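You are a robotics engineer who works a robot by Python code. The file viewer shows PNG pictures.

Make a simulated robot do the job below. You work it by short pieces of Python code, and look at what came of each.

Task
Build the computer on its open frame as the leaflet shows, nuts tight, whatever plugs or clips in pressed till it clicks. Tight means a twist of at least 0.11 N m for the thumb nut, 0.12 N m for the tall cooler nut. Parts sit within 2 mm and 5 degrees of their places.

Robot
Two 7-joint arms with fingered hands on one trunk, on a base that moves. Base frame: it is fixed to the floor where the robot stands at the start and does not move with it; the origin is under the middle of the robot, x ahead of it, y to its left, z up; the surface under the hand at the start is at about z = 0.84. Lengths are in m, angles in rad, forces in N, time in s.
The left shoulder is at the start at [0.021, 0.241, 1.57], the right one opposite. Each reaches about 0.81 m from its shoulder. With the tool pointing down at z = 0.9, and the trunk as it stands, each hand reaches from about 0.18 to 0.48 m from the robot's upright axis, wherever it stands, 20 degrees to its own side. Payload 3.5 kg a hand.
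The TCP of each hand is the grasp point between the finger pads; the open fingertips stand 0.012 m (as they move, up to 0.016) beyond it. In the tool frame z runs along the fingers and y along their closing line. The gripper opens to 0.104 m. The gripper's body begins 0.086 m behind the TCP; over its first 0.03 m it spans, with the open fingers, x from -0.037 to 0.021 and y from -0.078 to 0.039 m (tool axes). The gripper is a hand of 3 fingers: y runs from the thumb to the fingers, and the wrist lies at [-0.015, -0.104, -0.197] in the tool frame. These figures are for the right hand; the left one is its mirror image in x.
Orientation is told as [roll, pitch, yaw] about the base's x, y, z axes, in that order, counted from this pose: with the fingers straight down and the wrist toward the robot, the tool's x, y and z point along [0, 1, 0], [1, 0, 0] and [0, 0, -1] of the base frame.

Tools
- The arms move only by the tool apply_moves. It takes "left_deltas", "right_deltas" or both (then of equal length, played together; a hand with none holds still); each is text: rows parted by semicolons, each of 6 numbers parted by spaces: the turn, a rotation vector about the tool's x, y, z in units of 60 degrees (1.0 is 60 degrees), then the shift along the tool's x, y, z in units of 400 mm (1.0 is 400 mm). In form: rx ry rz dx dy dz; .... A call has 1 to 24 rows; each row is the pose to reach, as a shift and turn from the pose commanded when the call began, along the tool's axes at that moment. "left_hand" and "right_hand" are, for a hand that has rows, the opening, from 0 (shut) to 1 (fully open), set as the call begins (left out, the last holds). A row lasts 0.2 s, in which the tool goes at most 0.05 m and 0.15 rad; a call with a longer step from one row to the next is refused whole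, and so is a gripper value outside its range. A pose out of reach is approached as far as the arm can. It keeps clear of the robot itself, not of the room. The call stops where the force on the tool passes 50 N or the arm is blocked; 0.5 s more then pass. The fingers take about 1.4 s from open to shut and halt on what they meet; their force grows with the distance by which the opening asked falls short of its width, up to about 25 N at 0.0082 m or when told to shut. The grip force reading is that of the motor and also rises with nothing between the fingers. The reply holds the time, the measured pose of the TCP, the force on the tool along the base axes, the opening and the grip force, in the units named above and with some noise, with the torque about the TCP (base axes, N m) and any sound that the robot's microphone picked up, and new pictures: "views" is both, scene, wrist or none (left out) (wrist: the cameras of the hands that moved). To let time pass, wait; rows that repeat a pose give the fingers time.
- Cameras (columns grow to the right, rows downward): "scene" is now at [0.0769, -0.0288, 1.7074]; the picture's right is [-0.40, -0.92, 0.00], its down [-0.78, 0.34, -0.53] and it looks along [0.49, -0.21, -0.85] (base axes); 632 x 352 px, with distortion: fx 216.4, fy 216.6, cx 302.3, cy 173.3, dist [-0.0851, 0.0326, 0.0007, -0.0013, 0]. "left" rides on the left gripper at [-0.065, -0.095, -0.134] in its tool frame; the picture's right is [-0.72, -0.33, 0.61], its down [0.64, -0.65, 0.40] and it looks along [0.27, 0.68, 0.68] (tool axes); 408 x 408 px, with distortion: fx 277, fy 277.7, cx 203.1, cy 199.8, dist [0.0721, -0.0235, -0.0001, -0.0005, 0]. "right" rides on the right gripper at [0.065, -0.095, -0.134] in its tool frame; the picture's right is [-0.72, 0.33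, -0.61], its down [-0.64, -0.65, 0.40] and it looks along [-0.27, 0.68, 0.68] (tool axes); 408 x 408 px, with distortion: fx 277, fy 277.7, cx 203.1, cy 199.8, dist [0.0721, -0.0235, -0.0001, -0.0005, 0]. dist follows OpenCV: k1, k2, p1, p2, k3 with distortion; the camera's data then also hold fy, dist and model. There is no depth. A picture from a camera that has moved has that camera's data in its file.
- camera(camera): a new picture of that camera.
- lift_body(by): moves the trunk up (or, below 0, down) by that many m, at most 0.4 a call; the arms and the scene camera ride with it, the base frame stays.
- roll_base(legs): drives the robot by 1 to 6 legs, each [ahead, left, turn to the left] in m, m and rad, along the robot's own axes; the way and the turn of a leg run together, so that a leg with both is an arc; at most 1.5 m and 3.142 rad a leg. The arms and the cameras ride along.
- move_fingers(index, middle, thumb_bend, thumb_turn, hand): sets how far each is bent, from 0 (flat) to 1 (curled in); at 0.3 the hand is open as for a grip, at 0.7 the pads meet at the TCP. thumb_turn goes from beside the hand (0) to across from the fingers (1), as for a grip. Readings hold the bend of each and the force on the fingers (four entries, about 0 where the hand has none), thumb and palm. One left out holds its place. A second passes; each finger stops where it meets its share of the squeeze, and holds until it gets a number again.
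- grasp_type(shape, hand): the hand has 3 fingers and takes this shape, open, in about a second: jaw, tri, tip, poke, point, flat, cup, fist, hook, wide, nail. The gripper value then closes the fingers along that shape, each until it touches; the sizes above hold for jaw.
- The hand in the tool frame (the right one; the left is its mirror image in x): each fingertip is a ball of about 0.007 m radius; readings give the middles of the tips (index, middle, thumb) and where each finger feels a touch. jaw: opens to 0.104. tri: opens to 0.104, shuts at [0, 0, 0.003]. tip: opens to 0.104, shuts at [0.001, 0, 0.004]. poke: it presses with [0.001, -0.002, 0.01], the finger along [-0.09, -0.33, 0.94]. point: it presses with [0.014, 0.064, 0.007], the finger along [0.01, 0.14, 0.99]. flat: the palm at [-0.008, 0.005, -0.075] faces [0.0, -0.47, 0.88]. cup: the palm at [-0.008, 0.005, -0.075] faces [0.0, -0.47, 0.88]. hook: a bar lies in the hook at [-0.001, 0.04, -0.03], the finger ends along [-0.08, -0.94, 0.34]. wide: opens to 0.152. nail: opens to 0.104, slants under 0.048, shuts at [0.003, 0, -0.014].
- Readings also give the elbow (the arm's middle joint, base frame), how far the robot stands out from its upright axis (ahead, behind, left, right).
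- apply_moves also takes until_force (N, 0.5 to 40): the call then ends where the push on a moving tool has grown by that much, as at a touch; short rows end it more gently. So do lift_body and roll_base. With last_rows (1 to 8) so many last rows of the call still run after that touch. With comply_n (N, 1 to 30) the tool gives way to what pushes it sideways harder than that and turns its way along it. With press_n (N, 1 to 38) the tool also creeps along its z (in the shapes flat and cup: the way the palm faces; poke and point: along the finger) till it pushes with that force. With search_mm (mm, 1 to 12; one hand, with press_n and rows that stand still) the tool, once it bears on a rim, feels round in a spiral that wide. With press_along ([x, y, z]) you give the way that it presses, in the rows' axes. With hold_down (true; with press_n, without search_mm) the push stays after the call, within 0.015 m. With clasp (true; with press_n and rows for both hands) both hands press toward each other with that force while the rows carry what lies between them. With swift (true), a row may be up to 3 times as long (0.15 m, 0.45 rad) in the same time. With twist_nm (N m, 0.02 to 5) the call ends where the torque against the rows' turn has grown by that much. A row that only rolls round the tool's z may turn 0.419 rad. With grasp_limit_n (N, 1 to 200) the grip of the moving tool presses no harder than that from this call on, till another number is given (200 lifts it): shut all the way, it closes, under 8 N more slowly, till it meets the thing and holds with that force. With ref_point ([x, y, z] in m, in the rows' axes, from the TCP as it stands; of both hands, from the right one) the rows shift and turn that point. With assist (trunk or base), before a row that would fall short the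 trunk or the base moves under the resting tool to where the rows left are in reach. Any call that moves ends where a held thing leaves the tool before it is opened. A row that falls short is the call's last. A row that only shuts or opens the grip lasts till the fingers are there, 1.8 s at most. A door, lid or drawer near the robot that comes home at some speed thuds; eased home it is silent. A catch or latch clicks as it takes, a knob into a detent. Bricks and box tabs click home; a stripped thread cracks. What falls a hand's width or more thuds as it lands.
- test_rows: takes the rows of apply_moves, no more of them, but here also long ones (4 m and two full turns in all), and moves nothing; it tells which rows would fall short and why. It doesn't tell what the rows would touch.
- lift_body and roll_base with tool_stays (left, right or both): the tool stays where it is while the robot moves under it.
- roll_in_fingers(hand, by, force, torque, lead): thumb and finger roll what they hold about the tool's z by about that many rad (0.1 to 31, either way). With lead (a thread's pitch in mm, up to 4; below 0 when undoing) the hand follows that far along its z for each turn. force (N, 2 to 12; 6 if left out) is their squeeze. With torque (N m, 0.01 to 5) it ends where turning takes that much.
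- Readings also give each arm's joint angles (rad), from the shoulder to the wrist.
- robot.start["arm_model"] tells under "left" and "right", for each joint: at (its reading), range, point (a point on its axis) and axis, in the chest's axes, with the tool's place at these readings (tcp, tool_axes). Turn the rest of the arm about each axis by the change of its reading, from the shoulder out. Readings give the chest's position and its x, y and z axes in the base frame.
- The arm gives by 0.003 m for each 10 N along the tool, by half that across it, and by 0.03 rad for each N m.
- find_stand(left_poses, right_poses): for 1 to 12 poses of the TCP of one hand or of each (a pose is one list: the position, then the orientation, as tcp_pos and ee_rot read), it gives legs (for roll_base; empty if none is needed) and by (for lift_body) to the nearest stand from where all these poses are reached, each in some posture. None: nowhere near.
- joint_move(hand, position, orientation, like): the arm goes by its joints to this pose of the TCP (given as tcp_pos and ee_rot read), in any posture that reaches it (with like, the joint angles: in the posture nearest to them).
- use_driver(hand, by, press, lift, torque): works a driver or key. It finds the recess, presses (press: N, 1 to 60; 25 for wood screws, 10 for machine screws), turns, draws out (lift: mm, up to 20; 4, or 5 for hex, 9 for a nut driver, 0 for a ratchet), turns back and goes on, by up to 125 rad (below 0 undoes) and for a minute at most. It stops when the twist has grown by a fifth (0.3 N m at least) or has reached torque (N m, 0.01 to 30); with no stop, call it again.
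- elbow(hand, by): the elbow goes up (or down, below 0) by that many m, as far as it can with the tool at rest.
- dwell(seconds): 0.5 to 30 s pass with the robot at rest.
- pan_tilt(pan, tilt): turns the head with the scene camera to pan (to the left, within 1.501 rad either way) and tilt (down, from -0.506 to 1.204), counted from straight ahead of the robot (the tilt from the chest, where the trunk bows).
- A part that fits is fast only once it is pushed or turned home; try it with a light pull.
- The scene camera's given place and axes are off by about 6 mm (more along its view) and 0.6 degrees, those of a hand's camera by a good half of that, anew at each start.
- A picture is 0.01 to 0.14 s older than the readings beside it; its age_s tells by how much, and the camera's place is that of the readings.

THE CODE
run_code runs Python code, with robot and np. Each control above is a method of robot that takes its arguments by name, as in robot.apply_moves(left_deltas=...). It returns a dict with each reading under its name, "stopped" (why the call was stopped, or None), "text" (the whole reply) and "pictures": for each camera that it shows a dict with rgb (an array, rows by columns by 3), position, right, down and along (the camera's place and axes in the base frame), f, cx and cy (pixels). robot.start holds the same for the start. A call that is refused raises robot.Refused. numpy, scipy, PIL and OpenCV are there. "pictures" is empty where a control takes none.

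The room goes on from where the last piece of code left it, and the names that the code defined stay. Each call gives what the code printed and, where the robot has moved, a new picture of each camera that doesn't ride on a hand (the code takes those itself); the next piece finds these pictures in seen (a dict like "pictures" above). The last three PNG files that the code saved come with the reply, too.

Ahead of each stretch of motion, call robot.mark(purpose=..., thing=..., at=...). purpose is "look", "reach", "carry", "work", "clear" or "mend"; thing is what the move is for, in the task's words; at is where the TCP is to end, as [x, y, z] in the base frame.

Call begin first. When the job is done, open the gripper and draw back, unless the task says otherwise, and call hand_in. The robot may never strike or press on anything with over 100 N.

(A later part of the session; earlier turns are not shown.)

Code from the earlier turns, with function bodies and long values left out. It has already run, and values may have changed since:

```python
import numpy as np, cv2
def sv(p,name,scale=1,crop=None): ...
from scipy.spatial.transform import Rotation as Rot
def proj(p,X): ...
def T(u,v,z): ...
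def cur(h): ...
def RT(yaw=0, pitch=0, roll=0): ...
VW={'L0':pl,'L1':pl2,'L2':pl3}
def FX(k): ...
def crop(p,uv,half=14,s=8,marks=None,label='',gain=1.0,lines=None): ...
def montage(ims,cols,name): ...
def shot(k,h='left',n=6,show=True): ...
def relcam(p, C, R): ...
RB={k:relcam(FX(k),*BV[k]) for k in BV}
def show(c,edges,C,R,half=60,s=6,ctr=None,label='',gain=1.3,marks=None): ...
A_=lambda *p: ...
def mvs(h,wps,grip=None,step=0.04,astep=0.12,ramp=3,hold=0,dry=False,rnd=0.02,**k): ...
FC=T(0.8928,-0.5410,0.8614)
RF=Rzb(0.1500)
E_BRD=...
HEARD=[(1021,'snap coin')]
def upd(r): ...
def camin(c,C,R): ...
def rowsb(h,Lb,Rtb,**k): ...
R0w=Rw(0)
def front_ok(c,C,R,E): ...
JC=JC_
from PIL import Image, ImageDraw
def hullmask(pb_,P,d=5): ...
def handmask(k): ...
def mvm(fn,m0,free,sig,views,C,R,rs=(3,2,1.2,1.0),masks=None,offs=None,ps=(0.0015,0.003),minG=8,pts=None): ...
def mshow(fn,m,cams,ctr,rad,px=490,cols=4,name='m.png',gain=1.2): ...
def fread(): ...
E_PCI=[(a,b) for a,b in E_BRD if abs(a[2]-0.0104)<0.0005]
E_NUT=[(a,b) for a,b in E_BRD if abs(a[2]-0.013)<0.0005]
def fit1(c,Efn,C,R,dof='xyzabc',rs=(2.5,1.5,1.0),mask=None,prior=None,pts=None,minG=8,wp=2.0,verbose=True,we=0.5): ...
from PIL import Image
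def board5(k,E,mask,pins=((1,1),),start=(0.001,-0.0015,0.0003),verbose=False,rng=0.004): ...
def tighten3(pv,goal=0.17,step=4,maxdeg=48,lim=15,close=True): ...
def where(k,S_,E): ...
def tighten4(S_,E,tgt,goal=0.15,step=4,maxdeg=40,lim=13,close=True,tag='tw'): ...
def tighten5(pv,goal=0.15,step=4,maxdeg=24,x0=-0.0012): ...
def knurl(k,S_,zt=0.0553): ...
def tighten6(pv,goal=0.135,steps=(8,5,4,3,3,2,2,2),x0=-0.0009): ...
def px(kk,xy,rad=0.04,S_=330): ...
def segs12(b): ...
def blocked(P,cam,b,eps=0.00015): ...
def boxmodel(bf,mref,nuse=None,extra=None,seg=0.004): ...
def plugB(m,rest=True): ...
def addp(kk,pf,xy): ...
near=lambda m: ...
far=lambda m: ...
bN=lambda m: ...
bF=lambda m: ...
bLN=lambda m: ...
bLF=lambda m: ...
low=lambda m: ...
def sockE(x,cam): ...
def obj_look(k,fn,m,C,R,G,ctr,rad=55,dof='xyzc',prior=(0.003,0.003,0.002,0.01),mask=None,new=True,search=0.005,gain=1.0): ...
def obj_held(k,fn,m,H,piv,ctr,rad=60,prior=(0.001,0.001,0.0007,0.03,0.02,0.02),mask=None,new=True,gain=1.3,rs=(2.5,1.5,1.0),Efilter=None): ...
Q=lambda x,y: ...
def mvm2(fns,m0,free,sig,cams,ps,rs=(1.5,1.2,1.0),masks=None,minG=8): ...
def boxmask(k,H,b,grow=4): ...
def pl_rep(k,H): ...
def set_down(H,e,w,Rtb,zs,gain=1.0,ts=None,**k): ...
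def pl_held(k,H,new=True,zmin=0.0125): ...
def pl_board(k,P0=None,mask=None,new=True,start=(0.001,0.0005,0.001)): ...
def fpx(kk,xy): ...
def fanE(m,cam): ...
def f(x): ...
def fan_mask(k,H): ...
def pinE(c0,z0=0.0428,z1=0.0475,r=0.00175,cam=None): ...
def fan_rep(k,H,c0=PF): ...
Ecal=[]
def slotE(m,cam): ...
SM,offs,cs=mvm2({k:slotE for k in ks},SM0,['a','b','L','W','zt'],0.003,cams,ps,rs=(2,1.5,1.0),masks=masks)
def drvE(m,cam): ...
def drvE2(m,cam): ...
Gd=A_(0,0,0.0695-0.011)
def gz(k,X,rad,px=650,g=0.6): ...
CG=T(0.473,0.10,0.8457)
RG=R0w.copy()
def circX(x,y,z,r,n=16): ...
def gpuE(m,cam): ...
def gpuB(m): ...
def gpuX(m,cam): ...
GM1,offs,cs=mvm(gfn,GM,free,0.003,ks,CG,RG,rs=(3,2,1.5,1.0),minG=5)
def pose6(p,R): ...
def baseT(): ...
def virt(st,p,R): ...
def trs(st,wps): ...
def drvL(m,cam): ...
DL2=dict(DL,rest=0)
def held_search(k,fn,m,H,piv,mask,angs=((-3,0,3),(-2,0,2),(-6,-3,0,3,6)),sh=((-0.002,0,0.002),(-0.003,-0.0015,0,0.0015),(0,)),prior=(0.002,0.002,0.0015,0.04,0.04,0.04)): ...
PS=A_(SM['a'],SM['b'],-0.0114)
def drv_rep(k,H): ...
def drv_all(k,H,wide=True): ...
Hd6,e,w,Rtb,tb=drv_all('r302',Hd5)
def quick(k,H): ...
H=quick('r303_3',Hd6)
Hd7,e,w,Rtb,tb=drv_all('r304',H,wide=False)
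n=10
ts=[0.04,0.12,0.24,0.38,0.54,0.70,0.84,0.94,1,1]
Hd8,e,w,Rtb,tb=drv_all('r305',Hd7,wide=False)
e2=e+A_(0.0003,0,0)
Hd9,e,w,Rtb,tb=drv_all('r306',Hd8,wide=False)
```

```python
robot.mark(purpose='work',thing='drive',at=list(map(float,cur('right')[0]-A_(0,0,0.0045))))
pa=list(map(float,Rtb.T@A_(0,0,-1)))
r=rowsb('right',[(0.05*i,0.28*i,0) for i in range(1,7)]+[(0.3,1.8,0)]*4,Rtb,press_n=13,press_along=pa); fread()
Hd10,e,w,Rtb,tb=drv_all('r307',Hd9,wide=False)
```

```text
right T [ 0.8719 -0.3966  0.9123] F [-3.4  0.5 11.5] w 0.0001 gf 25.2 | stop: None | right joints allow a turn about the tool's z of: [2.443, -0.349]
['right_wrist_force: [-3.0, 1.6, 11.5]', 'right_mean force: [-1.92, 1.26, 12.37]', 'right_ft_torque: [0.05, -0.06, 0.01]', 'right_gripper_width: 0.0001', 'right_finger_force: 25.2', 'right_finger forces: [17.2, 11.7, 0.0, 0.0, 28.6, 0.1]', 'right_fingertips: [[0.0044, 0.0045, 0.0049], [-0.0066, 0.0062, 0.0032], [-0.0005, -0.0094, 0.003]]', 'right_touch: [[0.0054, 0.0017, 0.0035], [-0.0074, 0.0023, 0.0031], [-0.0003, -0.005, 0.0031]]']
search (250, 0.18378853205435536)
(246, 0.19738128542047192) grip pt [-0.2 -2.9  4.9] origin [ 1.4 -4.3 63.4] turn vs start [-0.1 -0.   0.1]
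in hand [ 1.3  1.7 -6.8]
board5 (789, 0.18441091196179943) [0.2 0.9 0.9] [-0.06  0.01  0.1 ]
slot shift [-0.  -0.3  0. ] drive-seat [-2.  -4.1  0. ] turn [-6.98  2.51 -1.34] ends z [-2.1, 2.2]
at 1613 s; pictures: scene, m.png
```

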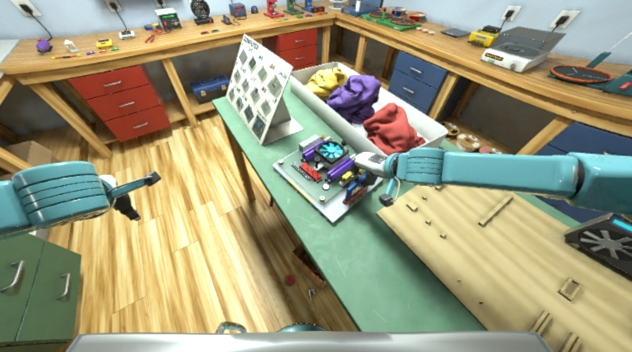

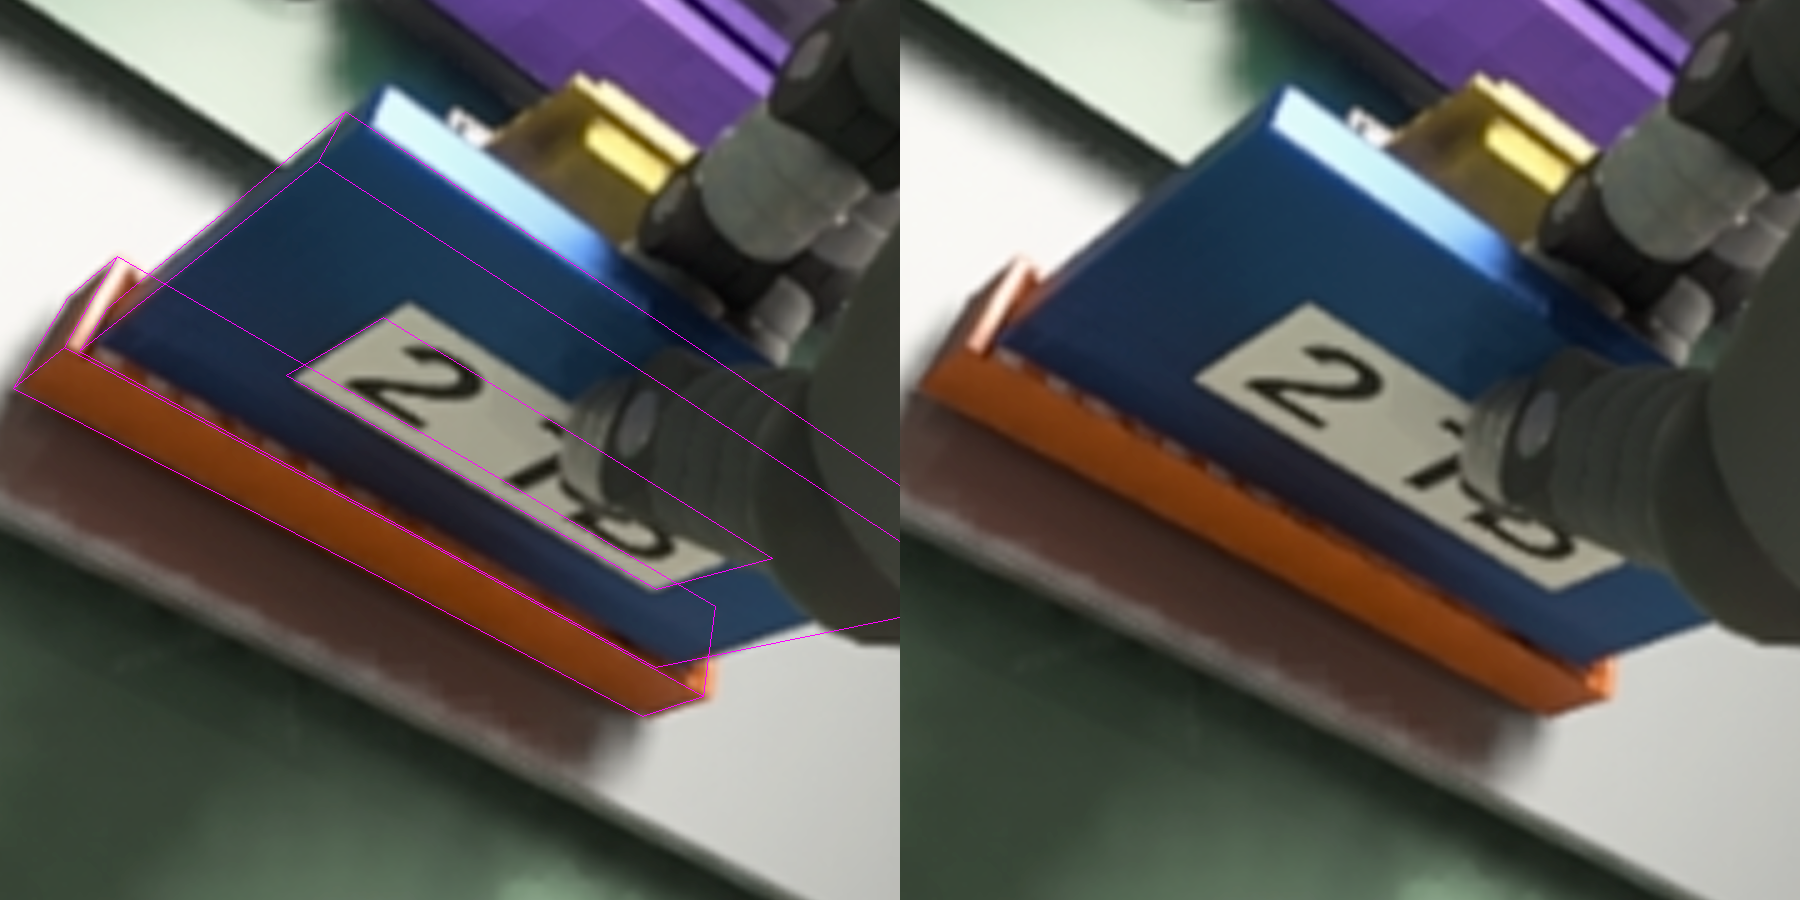

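```python
def drv_slot(k,mask=None,z0s=(0,0.001,0.002,0.003,0.004)):
    pb=RB[k]; mk=JC if mask is None else mask; best=None
    for z0 in z0s:
        C0=PS+A_(-0.0003,0,z0); E=[e for e in drvL(DL2,camin(pb,C0,np.eye(3)))]
        E2=[]
        for A,B in E:
            if max(A[2],B[2])<0.02: continue
            if min(A[2],B[2])<0.02: 
                A=A.copy();B=B.copy(); (A if A[2]<B[2] else B)[2]=0.02
            E2.append((A,B))
        C,R=fit1(pb,lambda cam:E2,C0,np.eye(3),'xyzabc',rs=(2,1.5,1.0),prior=[0.0004,0.0003,0.003,0.015,0.015,0.003],mask=mk,minG=8,verbose=False)
        sc=fit1.q[0]/(0.25+fit1.q[1])
        if best is None or sc>best[0]: best=(sc,C,R,fit1.q)
    _,C,R,q=best; print(k,q,'drive-seat',((C-PS)*1e3).round(1),np.degrees(Rot.from_matrix(R).as_rotvec()).round(2),'ends z',[round(float((C+R@A_(s*0.05,0,0))[2]-PS[2])*1e3,1) for s in(1,-1)])
    X=PS+A_(0.006,0,0.03); show(pb,[(C+R@A,C+R@B) for A,B in E2]+slotE(SM,pb['position']),np.zeros(3),np.eye(3),100,5,ctr=X,gain=1.2).save('m.png'); return C,R
drv_slot('r306',z0s=(0.003,0.005)); C,R=drv_slot('r307')
```

```text
r306 (193, 0.1755658576278841) drive-seat [0.  0.  4.7] [ 0.35  0.44 -0.03] ends z [4.4, 5.1]
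r307 (194, 0.16124675796379417) drive-seat [ 0.  -0.1  0.6] [ 0.68 -0.66  0.03] ends z [1.2, 0.1]
at 1613 s; pictures: m.png
```

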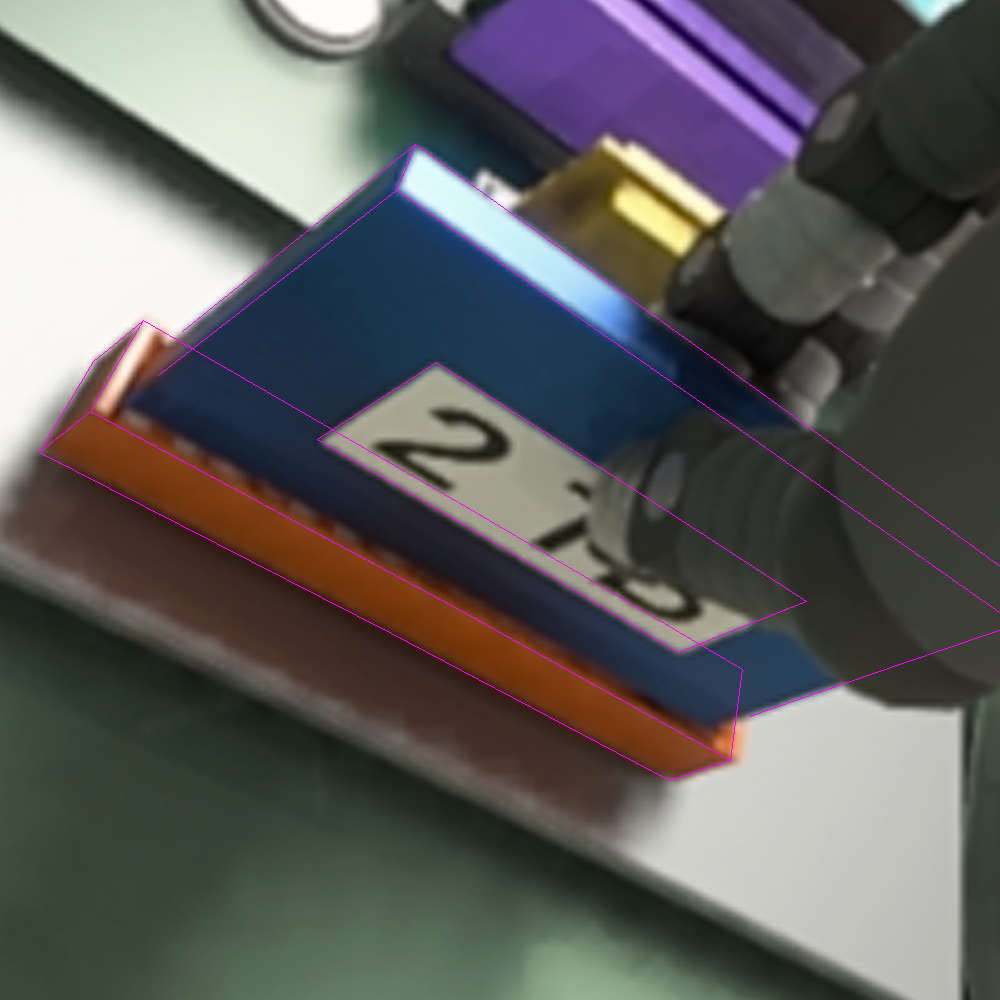

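```python
pb,tb,Rtb=RB['r307'],tb,Rtb
pa=list(map(float,Rtb.T@A_(0,0,-1)))
r=rowsb('right',[(0,0.2*i,0) for i in range(1,6)]+[(0,1.0,0)]*3,Rtb,press_n=19,press_along=pa); fread()
shot('r308','right',n=8,show=False)
def drv_board(k,H=None):
    c=FX(k); mk=JC|hullmask(relcam(c,FC,RF),[PS+A_(x,y,z) for x in(-0.052,0.052) for y in(-0.005,0.005) for z in(0.016,0.073)],3)
    return board5(k,E_PCI+E_NUT+E_BRD+sum(Ecal,[])+slotE(SM,A_(0.06,0.24,0.2)),mk,pins=(),start=(0.0007,0.0,0.001),rng=0.005)
pb,tb,Rtb=drv_board('r308'); C,R=drv_slot('r308',z0s=(-0.001,0,0.001))
```

```text
right T [ 0.8726 -0.3963  0.9123] F [ 0.3  0.7 18.9] w 0.0 gf 25.5 | stop: None | right joints allow a turn about the tool's z of: [2.443, -0.349]
['right_wrist_force: [0.5, 0.6, 18.9]', 'right_mean force: [0.74, 1.01, 17.43]', 'right_ft_torque: [0.06, 0.0, 0.07]', 'right_gripper_width: 0.0', 'right_finger_force: 25.5', 'right_finger forces: [16.8, 11.6, 0.0, 0.0, 29.8, 0.0]', 'right_fingertips: [[0.0044, 0.0045, 0.0049], [-0.0121, 0.0081, 0.0038], [-0.0012, -0.009, 0.0022]]', 'right_touch: [[0.0038, 0.001, 0.0024], [-0.0122, 0.0039, 0.004], [-0.0019, -0.0051, 0.0028]]']
board5 (808, 0.1659933936736634) [-0.  -0.5  0.3] [-0.04  0.11  0.21]
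r308 (181, 0.12509173847062552) drive-seat [-0.2  0.1  1.1] [ 0.35 -0.1  -0.02] ends z [1.2, 1.0]
at 1615 s; pictures: scene, m.png
```

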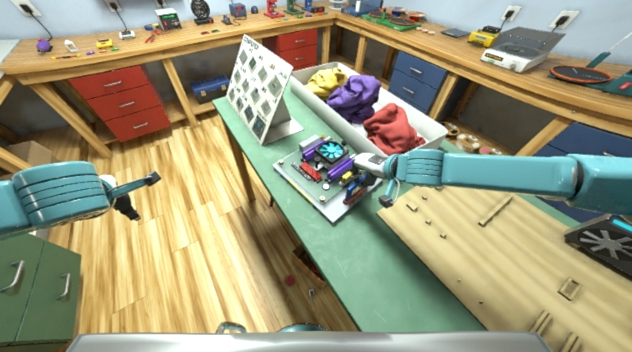

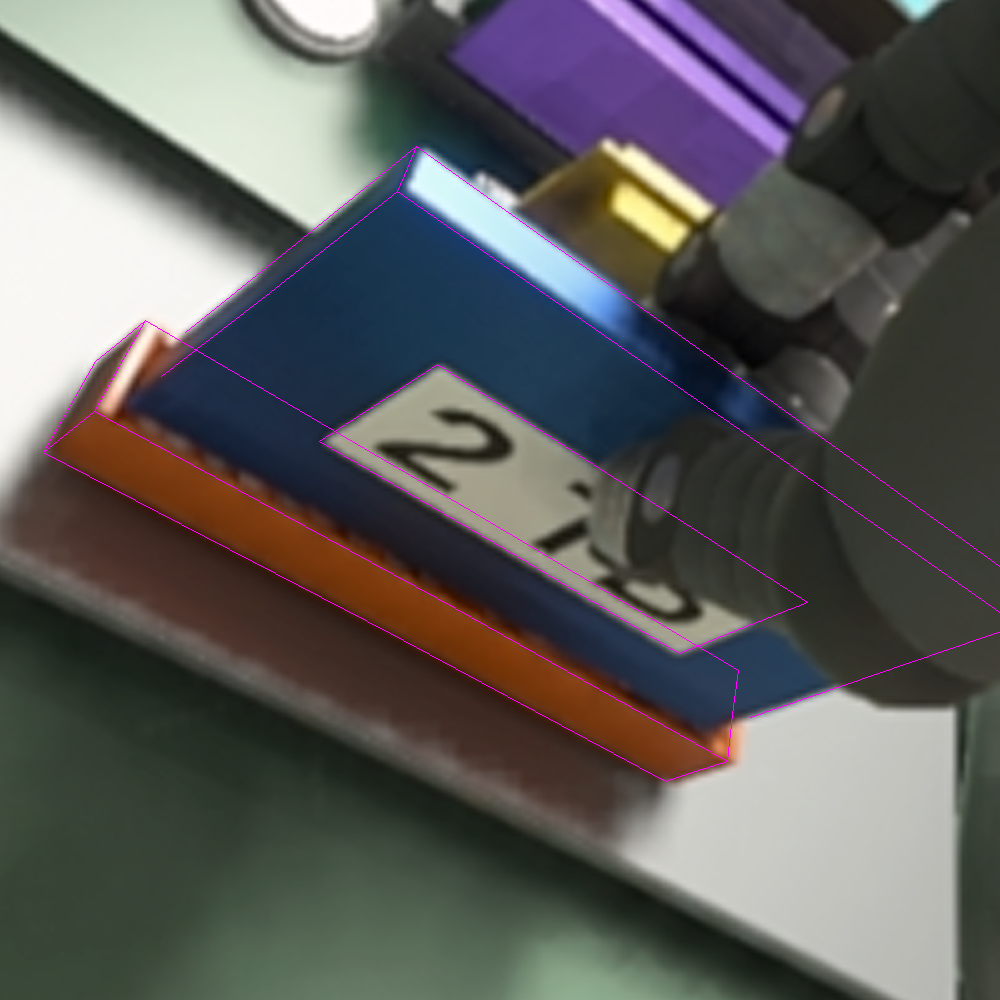

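```python
pa=list(map(float,Rtb.T@A_(0,0,-1)))
r=rowsb('right',[(0,0.25*i,0) for i in range(1,6)]+[(0,1.3,0)]*3,Rtb,press_n=27,press_along=pa); fread()
shot('r309','right',n=8,show=False)
pb,tb,Rtb=drv_board('r309'); C,R=drv_slot('r309',z0s=(-0.001,0,0.001)); print(HEARD[-12:])
```

```text
right T [ 0.8719 -0.3947  0.9111] F [-0.5  0.6 25.5] w 0.0 gf 24.5 | stop: None | right joints allow a turn about the tool's z of: [2.443, -0.524]
['right_wrist_force: [-0.3, 0.7, 25.5]', 'right_mean force: [0.54, 1.04, 25.97]', 'right_ft_torque: [0.01, 0.03, 0.01]', 'right_gripper_width: 0.0', 'right_finger_force: 24.5', 'right_finger forces: [17.9, 12.3, 0.0, 0.1, 31.0, 0.0]', 'right_fingertips: [[0.0047, 0.0054, 0.0039], [-0.0117, 0.009, 0.0041], [-0.0035, -0.0085, 0.0012]]', 'right_touch: [[0.0042, 0.0019, 0.0044], [-0.0131, 0.0032, 0.004], [-0.0018, -0.0035, 0.0033]]']
board5 (795, 0.1656424505450485) [ 0.6 -0.5  1.5] [-0.13  0.12  0.21]
r309 (172, 0.12008440479702157) drive-seat [-0.2  0.1  1.1] [ 0.34 -0.2  -0.  ] ends z [1.2, 0.9]
[(1021, 'snap coin'), (1043.0, 'heard: snap'), (1066.5, 'heard: snap'), (1120.1, 'heard: snap'), (1162.1, 'heard: snap'), (1209.3, 'heard: snap'), (1561.5, 'heard: snap'), (1583.0, 'heard: snap')]
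at 1617 s; pictures: scene, m.png
```

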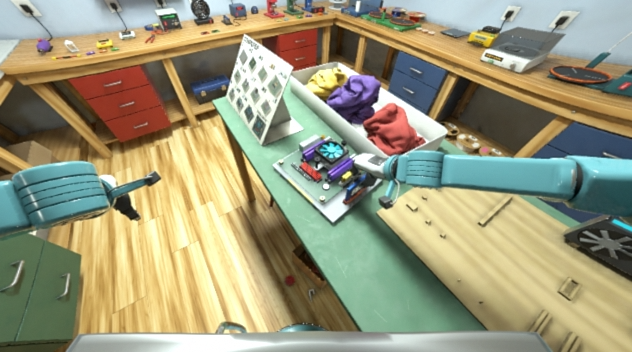

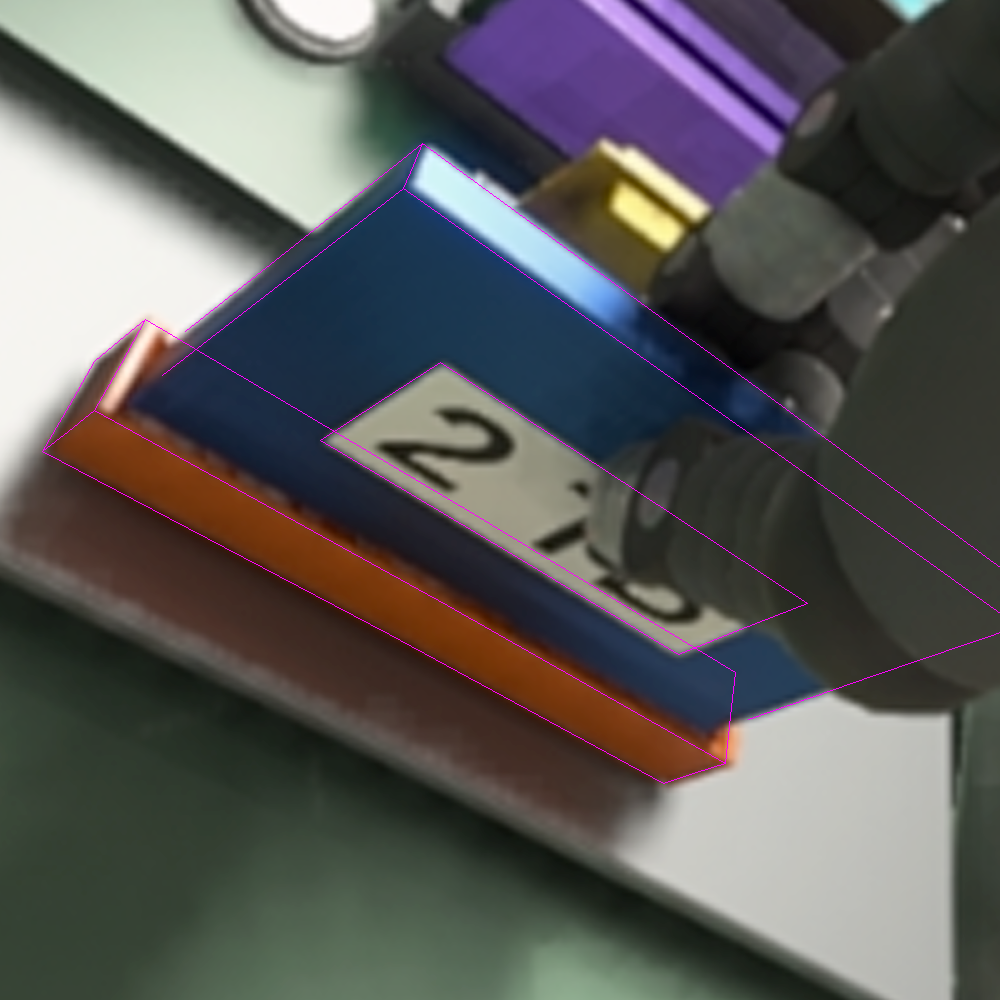

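```python
ims=[]
for k in ['R1','R2','R3','R4']:
    im=Image.fromarray(VW[k]['rgb']).resize((980,980),Image.LANCZOS); ImageDraw.Draw(im).text((5,5),k,fill='red'); ims.append(im)
montage(ims,2,'a.png')
```

```text
at 1617 s; pictures: a.png
```

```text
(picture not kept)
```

```python
pa=list(map(float,Rtb.T@A_(0,0,-1)))
r=rowsb('right',[(0,0.25*i,0) for i in range(1,6)]+[(0,1.3,0)]*2,Rtb,press_n=36,press_along=pa); fread()
shot('r310','right',n=8,show=False)
pb,tb,Rtb=drv_board('r310'); C,R=drv_slot('r310',z0s=(-0.001,0,0.001))
```

```text
right T [ 0.8736 -0.3953  0.9037] F [ 1.   1.1 31.1] w 0.0006 gf 25.2 | stop: None | right joints allow a turn about the tool's z of: [2.443, -0.524]
['right_wrist_force: [1.3, 0.7, 31.1]', 'right_ft_torque: [0.04, 0.09, -0.04]', 'right_gripper_width: 0.0006', 'right_finger_force: 25.2', 'right_finger forces: [19.1, 12.4, 0.0, 0.1, 32.1, 0.1]', 'right_fingertips: [[0.0047, 0.0054, 0.0039], [-0.0117, 0.009, 0.0041], [-0.0042, -0.0081, 0.0022]]', 'right_touch: [[0.0039, 0.0019, 0.0039], [-0.0134, 0.0046, 0.0047], [-0.0038, -0.0029, 0.0028]]']
board5 (782, 0.1714319587183956) [-0. -0.  0.] [-0.04  0.06  0.1 ]
r310 (142, 0.17397431992873452) drive-seat [-0.   0.1  1.1] [ 0.57 -0.7  -0.05] ends z [1.7, 0.5]
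at 1619 s; pictures: scene, m.png
```

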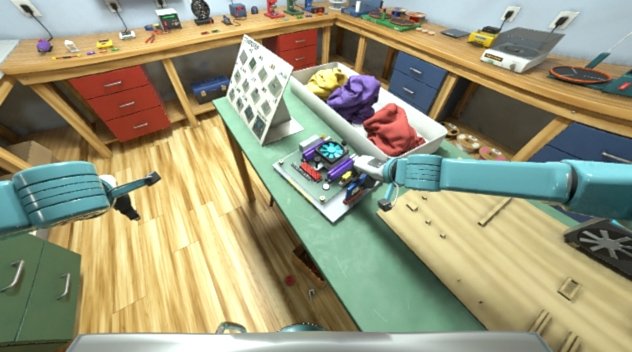

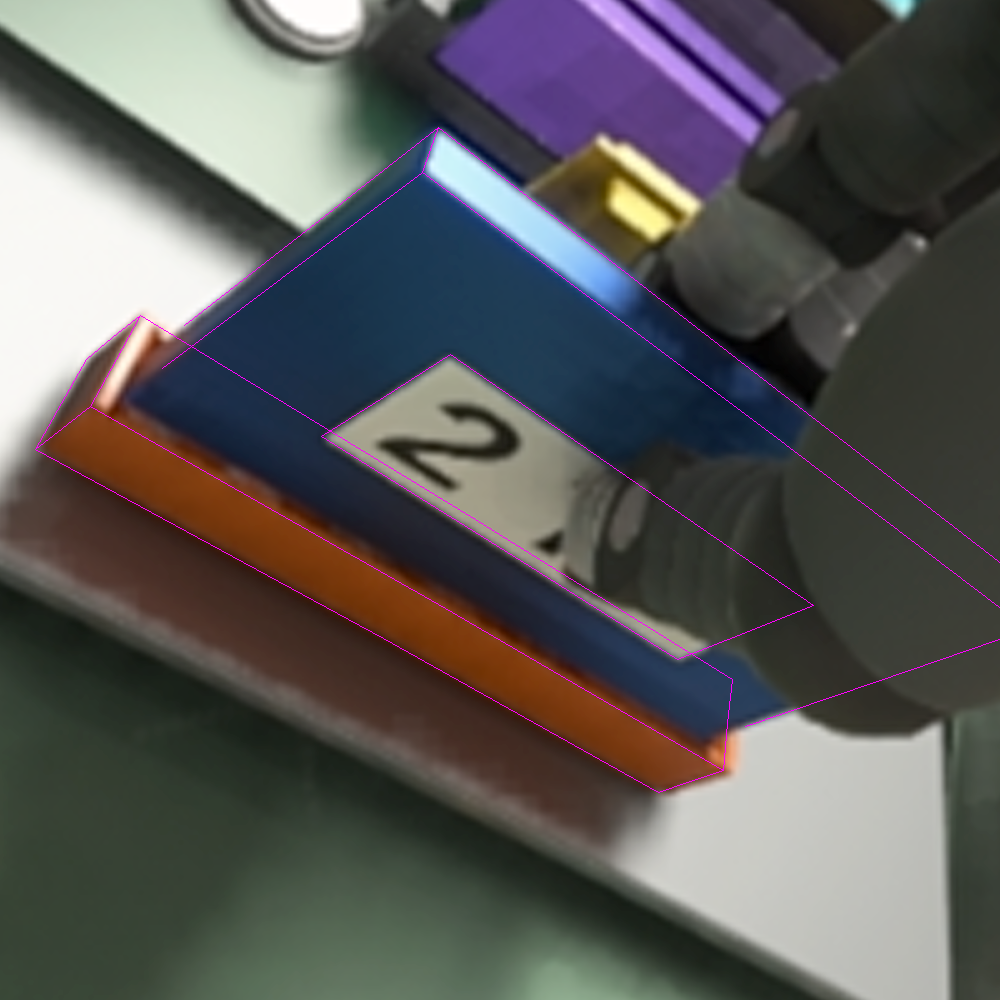

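```python
r=rowsb('right',[(0,-1.3,2.5),(0,-2.8,5.5),(0,-4.0,8.0),(0,-4.6,9.3),(0,-4.6,9.3),(0,-4.6,9.3)],Rtb); fread()
```

```text
right T [ 0.8743 -0.3965  0.9035] F [ 0.9  2.9 15.1] w 0.0004 gf 24.7 | stop: None | right joints allow a turn about the tool's z of: [2.443, -0.349]
['right_wrist_force: [1.8, 2.4, 15.1]', 'right_mean force: [1.73, 1.8, 15.42]', 'right_ft_torque: [0.08, 0.01, -0.03]', 'right_gripper_width: 0.0004', 'right_finger_force: 24.7', 'right_finger forces: [17.1, 10.8, 0.0, 0.1, 30.8, 0.1]', 'right_fingertips: [[0.0047, 0.0054, 0.0039], [-0.0119, 0.0094, 0.0051], [-0.0042, -0.0081, 0.0022]]', 'right_touch: [[0.0039, 0.0025, 0.0044], [-0.013, 0.0049, 0.0046], [-0.0028, -0.0038, 0.003]]']
at 1620 s; pictures: scene
```

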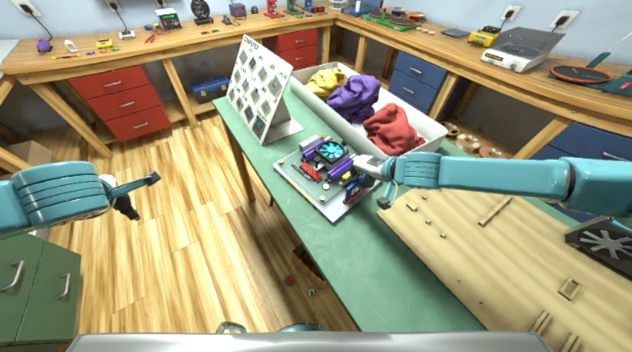

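```python
r=rowsb('right',[(0.2,-0.2,3),(0.4,-0.4,6),(0.5,-0.6,8.5),(0.5,-0.7,10.3),(0.5,-0.7,11),(0.5,-0.7,11),(0.5,-0.7,11)],Rtb); fread()
shot('r311','right',n=8,show=False)
pb,tb,Rtb=drv_board('r311'); C,R=drv_slot('r311',z0s=(0,0.001,0.002,0.003))
```

```text
right T [ 0.8722 -0.3958  0.9059] F [2.9 0.3 0.7] w 0.0002 gf 24.8 | stop: None | right joints allow a turn about the tool's z of: [2.443, -0.349]
['right_wrist_force: [2.8, -0.7, 0.7]', 'right_mean force: [1.86, -0.88, 0.53]', 'right_ft_torque: [0.0, 0.02, 0.01]', 'right_gripper_width: 0.0002', 'right_finger_force: 24.8', 'right_finger forces: [16.8, 9.9, 0.0, 0.1, 26.4, 0.1]', 'right_fingertips: [[0.0047, 0.0054, 0.0039], [-0.0119, 0.0094, 0.0051], [-0.0042, -0.0081, 0.0022]]', 'right_touch: [[0.0039, 0.0019, 0.0041], [-0.014, 0.0046, 0.0039], [-0.0025, -0.0039, 0.0038]]']
board5 (818, 0.16933242783657726) [-0.2  0.3  1. ] [-0.06  0.1   0.11]
r311 (152, 0.20613349226299474) drive-seat [-0.6  0.3  3.1] [ 0.36 -1.02 -0.01] ends z [4.0, 2.3]
at 1621 s; pictures: scene, m.png
```

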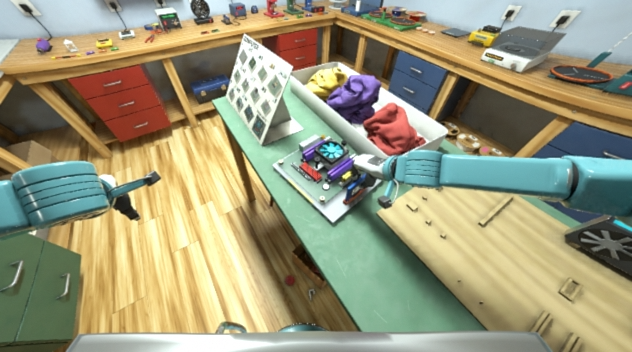

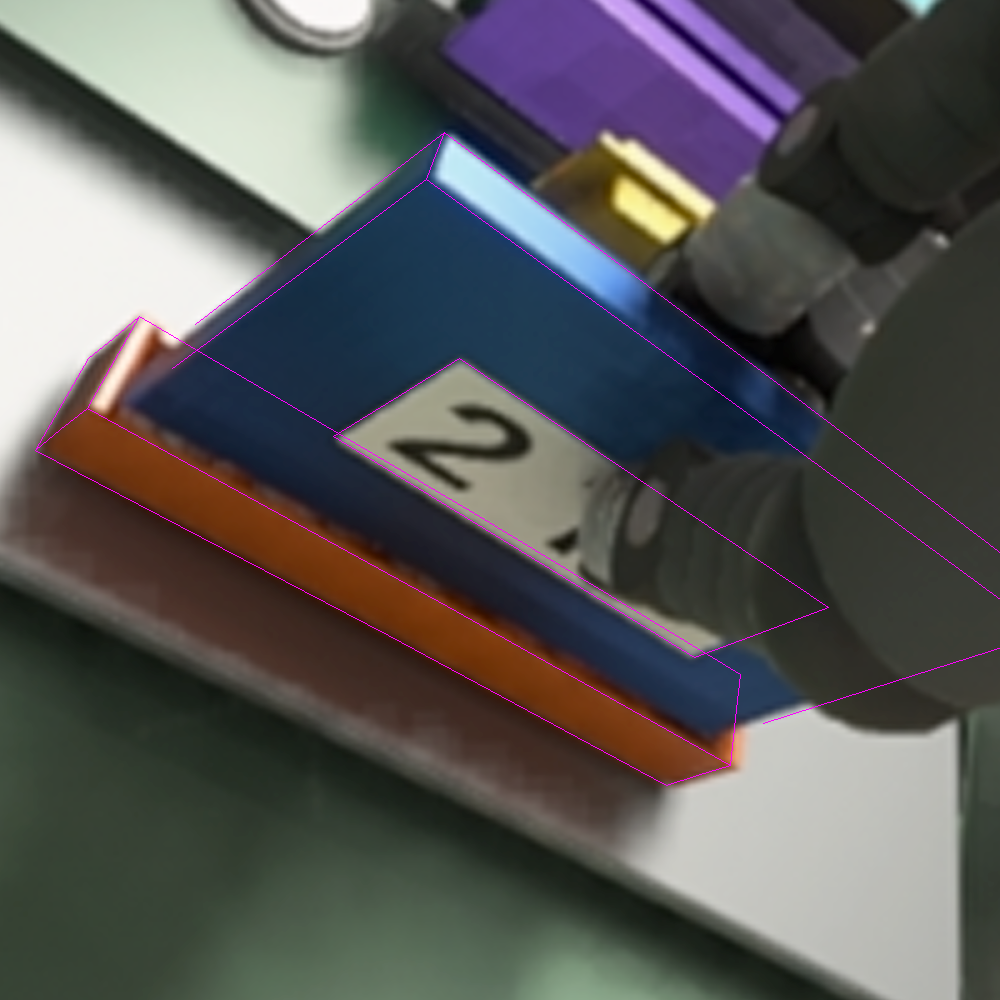

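```python
r=rowsb('right',[(0.5,-0.2,-1.5),(0.9,-0.3,-3),(0.9,-0.3,-4),(0.9,-0.3,-4),(0.9,-0.3,-4)],Rtb); fread()
p,R=cur('right')
robot.mark(purpose='clear',thing='drive',at=list(map(float,p+A_(0,0,0.045))))
r=rowsb('right',[(0,0,0.3),(0,0,0.6),(0,0,1),(0,0.3,5),(0,1,16),(0,2,31),(0,3,44)],Rtb,grip=0.22); fread()
shot('r312','right',n=8,show=False)
pb,tb,Rtb=drv_board('r312'); C,R=drv_slot('r312',mask=handmask('r312')|JC,z0s=(0,0.001,0.002))
```

```text
right T [ 0.8738 -0.3966  0.9048] F [0.8 0.7 5.5] w 0.0002 gf 25.1 | stop: None | right joints allow a turn about the tool's z of: [2.443, -0.349]
['right_wrist_force: [1.0, 0.4, 5.5]', 'right_mean force: [1.46, 0.29, 4.79]', 'right_ft_torque: [0.03, 0.01, 0.0]', 'right_gripper_width: 0.0002', 'right_finger_force: 25.1', 'right_finger forces: [16.8, 9.9, 0.0, 0.1, 27.5, 0.0]', 'right_fingertips: [[0.0047, 0.0054, 0.0039], [-0.0119, 0.0094, 0.0051], [-0.0042, -0.0081, 0.0022]]', 'right_touch: [[0.0048, 0.002, 0.0041], [-0.0129, 0.0045, 0.0039], [-0.0037, -0.0043, 0.0031]]']
right T [ 0.8729 -0.3941  0.9452] F [-0.7 -0.   0.4] w 0.023 gf 0.0 | stop: None | right joints allow a turn about the tool's z of: [2.443, -0.349]
['right_wrist_force: [-0.7, 0.2, 0.4]', 'right_ft_torque: [-0.04, 0.0, 0.0]', 'right_gripper_width: 0.023', 'right_finger_force: 0.0', 'right_finger forces: [0.0, 0.0, 0.1, 0.1, 0.0, 0.0]', 'right_fingertips: [[0.0057, 0.0189, 0.0044], [-0.0107, 0.0191, 0.0042], [0.0, -0.0208, 0.0027]]']
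board5 (803, 0.13872862379053444) [ 0.6 -1.   1.2] [-0.08  0.02  0.17]
r312 (193, 0.15587024957842824) drive-seat [-0.7  0.2  0.8] [ 0.09 -0.77  0.01] ends z [1.5, 0.1]
at 1625 s; pictures: scene, m.png
```

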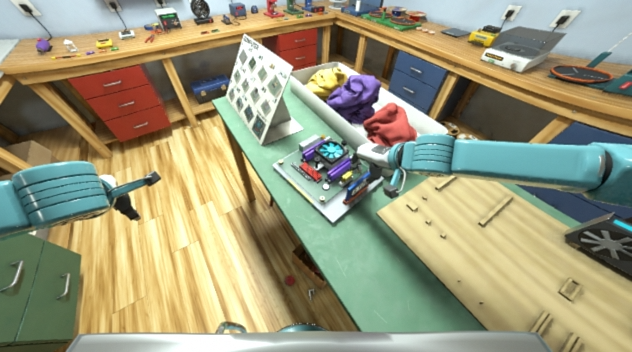

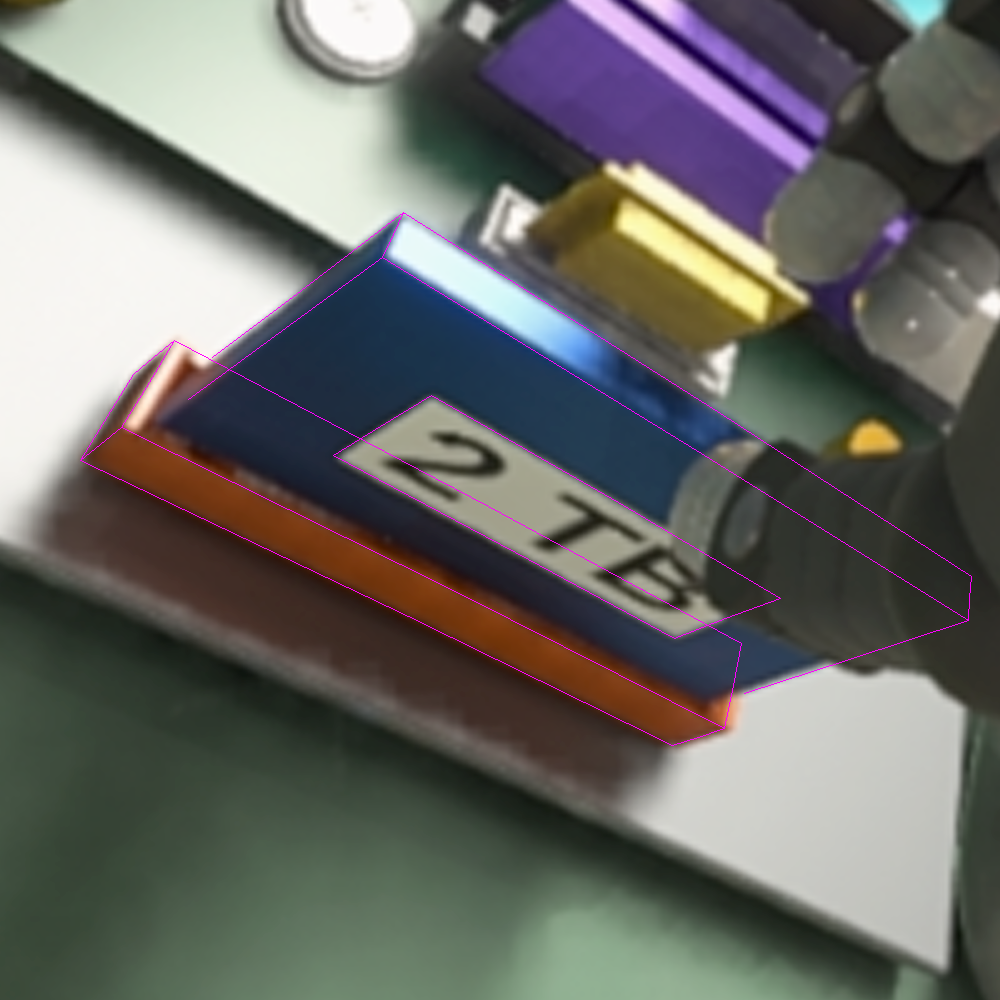

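```python
ims=[]
for k in ['r294','r295','r298','r41']:
    c=relcam(FX(k),CG,RG); X=A_(-0.005,0.083,0.055); 
    I=crop(c,proj(c,X),95,5,gain=1.0); a=np.array(I).astype(float); I=Image.fromarray((255*(a/255)**0.55).astype(np.uint8)); ims.append(I)
montage(ims,2,'a.png')
```

```text
at 1625 s; pictures: a.png
```

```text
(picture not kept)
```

```python
def gpuB(m): return [(m['x0']+0.0016,m['x1'],m['y0'],m['y1'],m['z0'],m['z1']),(m['bx0'],m['bx1'],m['by'],m['by']+0.001,m['bz0'],m['bz1']),(m['x0'],m['x0']+0.0016,m['y0'],m['py1'],m['pz0'],m['pz1'])]
G2=dict(GM1); G2.update(x0=-0.0195,py1=0.0835,pz0=0.012,pz1=0.1052,by=-0.0845,sz=0.0005)
def gfn_make(ref):
    f=boxmodel(gpuB,dict(ref),extra=gpuX)
    def g(m,cam):
        E=f(m,cam); E0=f(ref,cam)
        # leave out the board's front edges (a dark seam, too thin to measure)
        return [e for e,e0 in zip(E,E0) if not(abs(e0[0][0]-ref['x0']-0.0016)<1e-6 and abs(e0[1][0]-ref['x0']-0.0016)<1e-6)]
    return g
gfn=gfn_make(G2)
ks=['r294','r295','r298','r41','r44','r17','r13','r97','r104','r126','r127','N12','B1','B3','B7','M2']
Xs=A_(0,0,0.06)
mshow(gfn,G2,{k:relcam(FX(k),CG,RG) for k in ks},(0,0,0.06),0.11,gain=1.5,name='a.png')
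```

```text
at 1625 s; pictures: a.png
```

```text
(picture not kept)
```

```python
pg=T(0.4705,0.100,0.942)
wps=[(T(0.84,-0.34,0.956),RT(75)),(T(0.75,-0.22,0.965),RT(50)),(T(0.60,-0.02,0.982),RT(15)),(pg+A_(0,0,0.044),RT(0))]
ok=mvs('right',wps,dry=True,step=0.04)
if ok:
    robot.mark(purpose='reach',thing='graphics card',at=list(map(float,pg)))
    r=mvs('right',wps,step=0.04,grip=0.62); fread()
    shot('r313','right',n=8,show=False); sv(VW['r313'],'a.png',3)
```

```text
rows 20 max step 0.038 0.114 every row is in reach
right T [0.474  0.1022 0.9851] F [ 0.1 -0.4 -0.6] w 0.0637 gf 0.0 | stop: None | right joints allow a turn about the tool's z of: [1.745, -1.222]
   err mm [ 3.5  2.2 -0.9] deg 0.2
['right_wrist_force: [0.0, -0.4, -0.6]', 'right_ft_torque: [0.0, 0.0, 0.0]', 'right_gripper_width: 0.0637', 'right_finger_force: 0.0', 'right_finger forces: [0.0, 0.0, 0.1, 0.0, 0.0, 0.0]', 'right_fingertips: [[0.006, 0.0391, 0.0037], [-0.0114, 0.0391, 0.0042], [-0.001, -0.0404, 0.0036]]']
at 1630 s; pictures: scene, a.png
```

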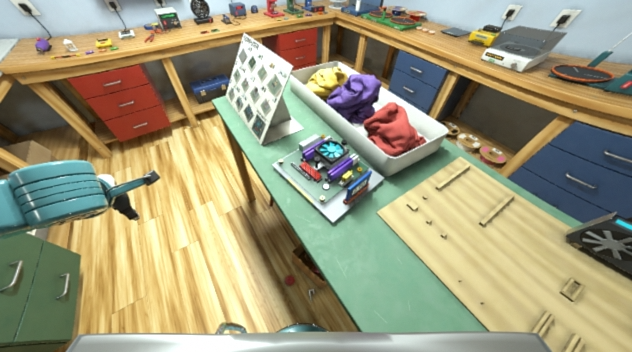

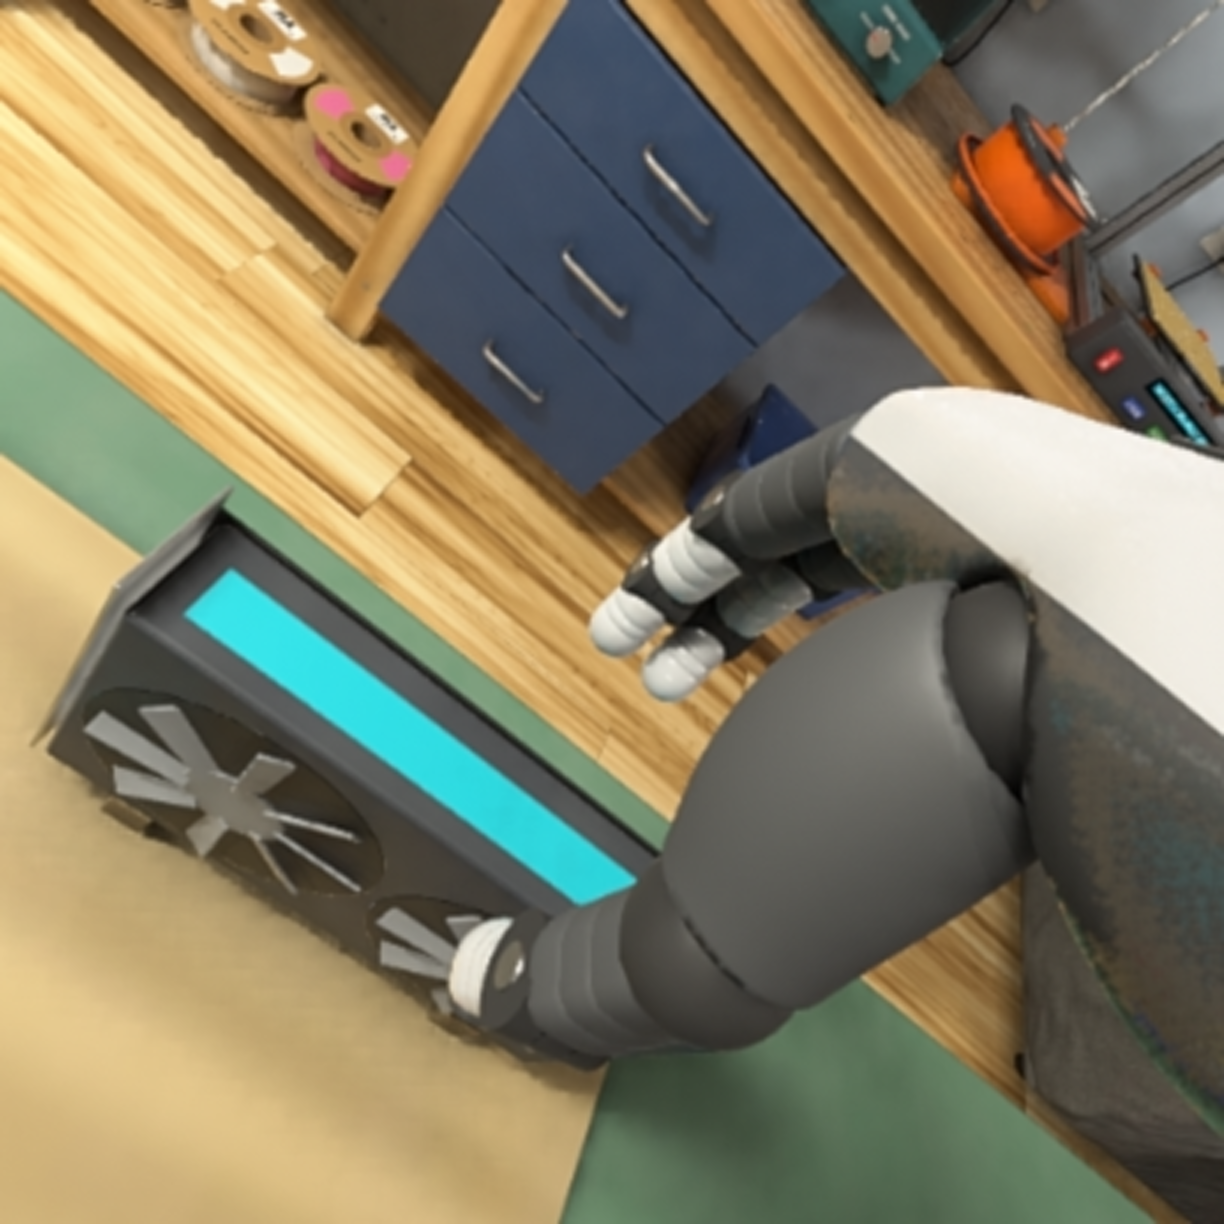

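```python
G2.update(x0=-0.0185,x1=0.012,sx0=-0.0098,sx1=0.0045,y1=0.082,py1=0.082,by=-0.0855,bx0=-0.020,bx1=0.012,f0=-0.0415,f1=0.0405,sy0=-0.0745,sy1=0.0735)
gfn=gfn_make(G2)
ks=['r313','r294','r295','r298','r41','r44','r17','r13','r97','r104','r126','r127','N12','B1','B3','B7']
mk={k:(handmask(k)|JC if k in('r298','r313') else handmask(k)) for k in ks}
free=['x0','x1','y0','y1','z0','z1','sx0','sx1','sy0','sy1','sz','f0','f1','fz','fr','bx0','bx1','by','bz0','bz1','py1','pz0','pz1']
G3,offs,cs=mvm(gfn,G2,free,0.002,ks,CG,RG,rs=(4,3,2,1.5,1.0),minG=5,masks=mk)
print({k:(np.r_[o[:3]*1e3,np.degrees(o[3:])]).round(1).tolist() for k,o in offs.items()})
def gshow(fn,m,cs,spec,name,px=650,g=0.6,cols=3):
    ims=[]
    for k,ctr,half in spec:
        c=dict(cs[k]); c['rgb']=(255*(np.clip(c['rgb']/255.,0,1))**g).astype(np.uint8); s=max(1,int(round(px/2/half)))
        ims.append(show(c,front_ok(c,np.zeros(3),np.eye(3),fn(m,c['position'])),np.zeros(3),np.eye(3),half,s,ctr=ctr,label=k,gain=1.0).resize((px,px)))
    montage(ims,cols,name)
gshow(gfn,G3,cs,[('r313',(0,-0.07,0.08),55),('r313',(0,-0.02,0.08),80),('r294',(0,0.08,0.06),70),('r298',(0,0.08,0.06),70),('r41',(0,0.07,0.07),90),('r126',(0,-0.08,0.07),65),('r97',(0,-0.08,0.06),65),('B1',(0,-0.06,0.06),45),('N12',(0,0,0.06),45)],'m.png')
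```

```text
n 9381 med 0.17 {'x0': np.float64(-19.91), 'x1': np.float64(11.69), 'y0': np.float64(-82.84), 'y1': np.float64(82.42), 'z0': np.float64(14.86), 'z1': np.float64(104.55), 'sx0': np.float64(-8.6), 'sx1': np.float64(5.62), 'sy0': np.float64(-75.68), 'sy1': np.float64(74.73), 'sz': np.float64(1.76), 'f0': np.float64(-41.86), 'f1': np.float64(40.36), 'fz': np.float64(59.65), 'fr': np.float64(39.23), 'bx0': np.float64(-19.5), 'bx1': np.float64(12.79), 'by': np.float64(-86.78), 'bz0': np.float64(14.76), 'bz1': np.float64(114.04), 'py1': np.float64(82.33), 'pz0': np.float64(9.96), 'pz1': np.float64(104.6)}
mean off [ 0.9 -0.1  0.3] [-0.19  0.43  0.19]
{'r313': [1.5, 0.7, 1.0, 0.1, 0.2, -0.2], 'r294': [2.1, -1.3, 1.6, -0.4, 1.0, 0.7], 'r295': [2.2, -0.7, 1.6, -0.6, 1.1, 0.8], 'r298': [3.4, -1.0, 1.8, -0.5, 1.0, 0.8], 'r41': [0.1, 0.7, -0.4, -0.0, -0.2, -0.1], 'r44': [0.4, -0.0, 0.5, -0.1, 0.3, -0.2], 'r17': [-1.5, -0.1, -0.4, -0.0, 0.3, -0.3], 'r13': [-0.2, 0.5, -0.3, -0.2, 0.3, -0.3], 'r97': [-0.9, 0.1, -0.7, -0.3, -0.4, 0.6], 'r104': [-0.7, 0.6, -0.3, -0.2, 1.3, -0.0], 'r126': [-2.1, -1.9, -0.7, -0.3, 0.7, 0.7], 'r127': [-0.7, -0.3, -0.8, -0.7, 1.1, 0.2], 'N12': [3.6, 0.3, 1.2, 0.1, -0.0, 0.9], 'B1': [2.9, 1.7, 0.2, 0.1, 0.1, -0.3], 'B3': [2.3, -0.5, -0.8, -0.0, 0.1, -0.2], 'B7': [2.4, -0.3, 0.9, 0.1, 0.1, -0.1]}
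at 1630 s; pictures: m.png
```

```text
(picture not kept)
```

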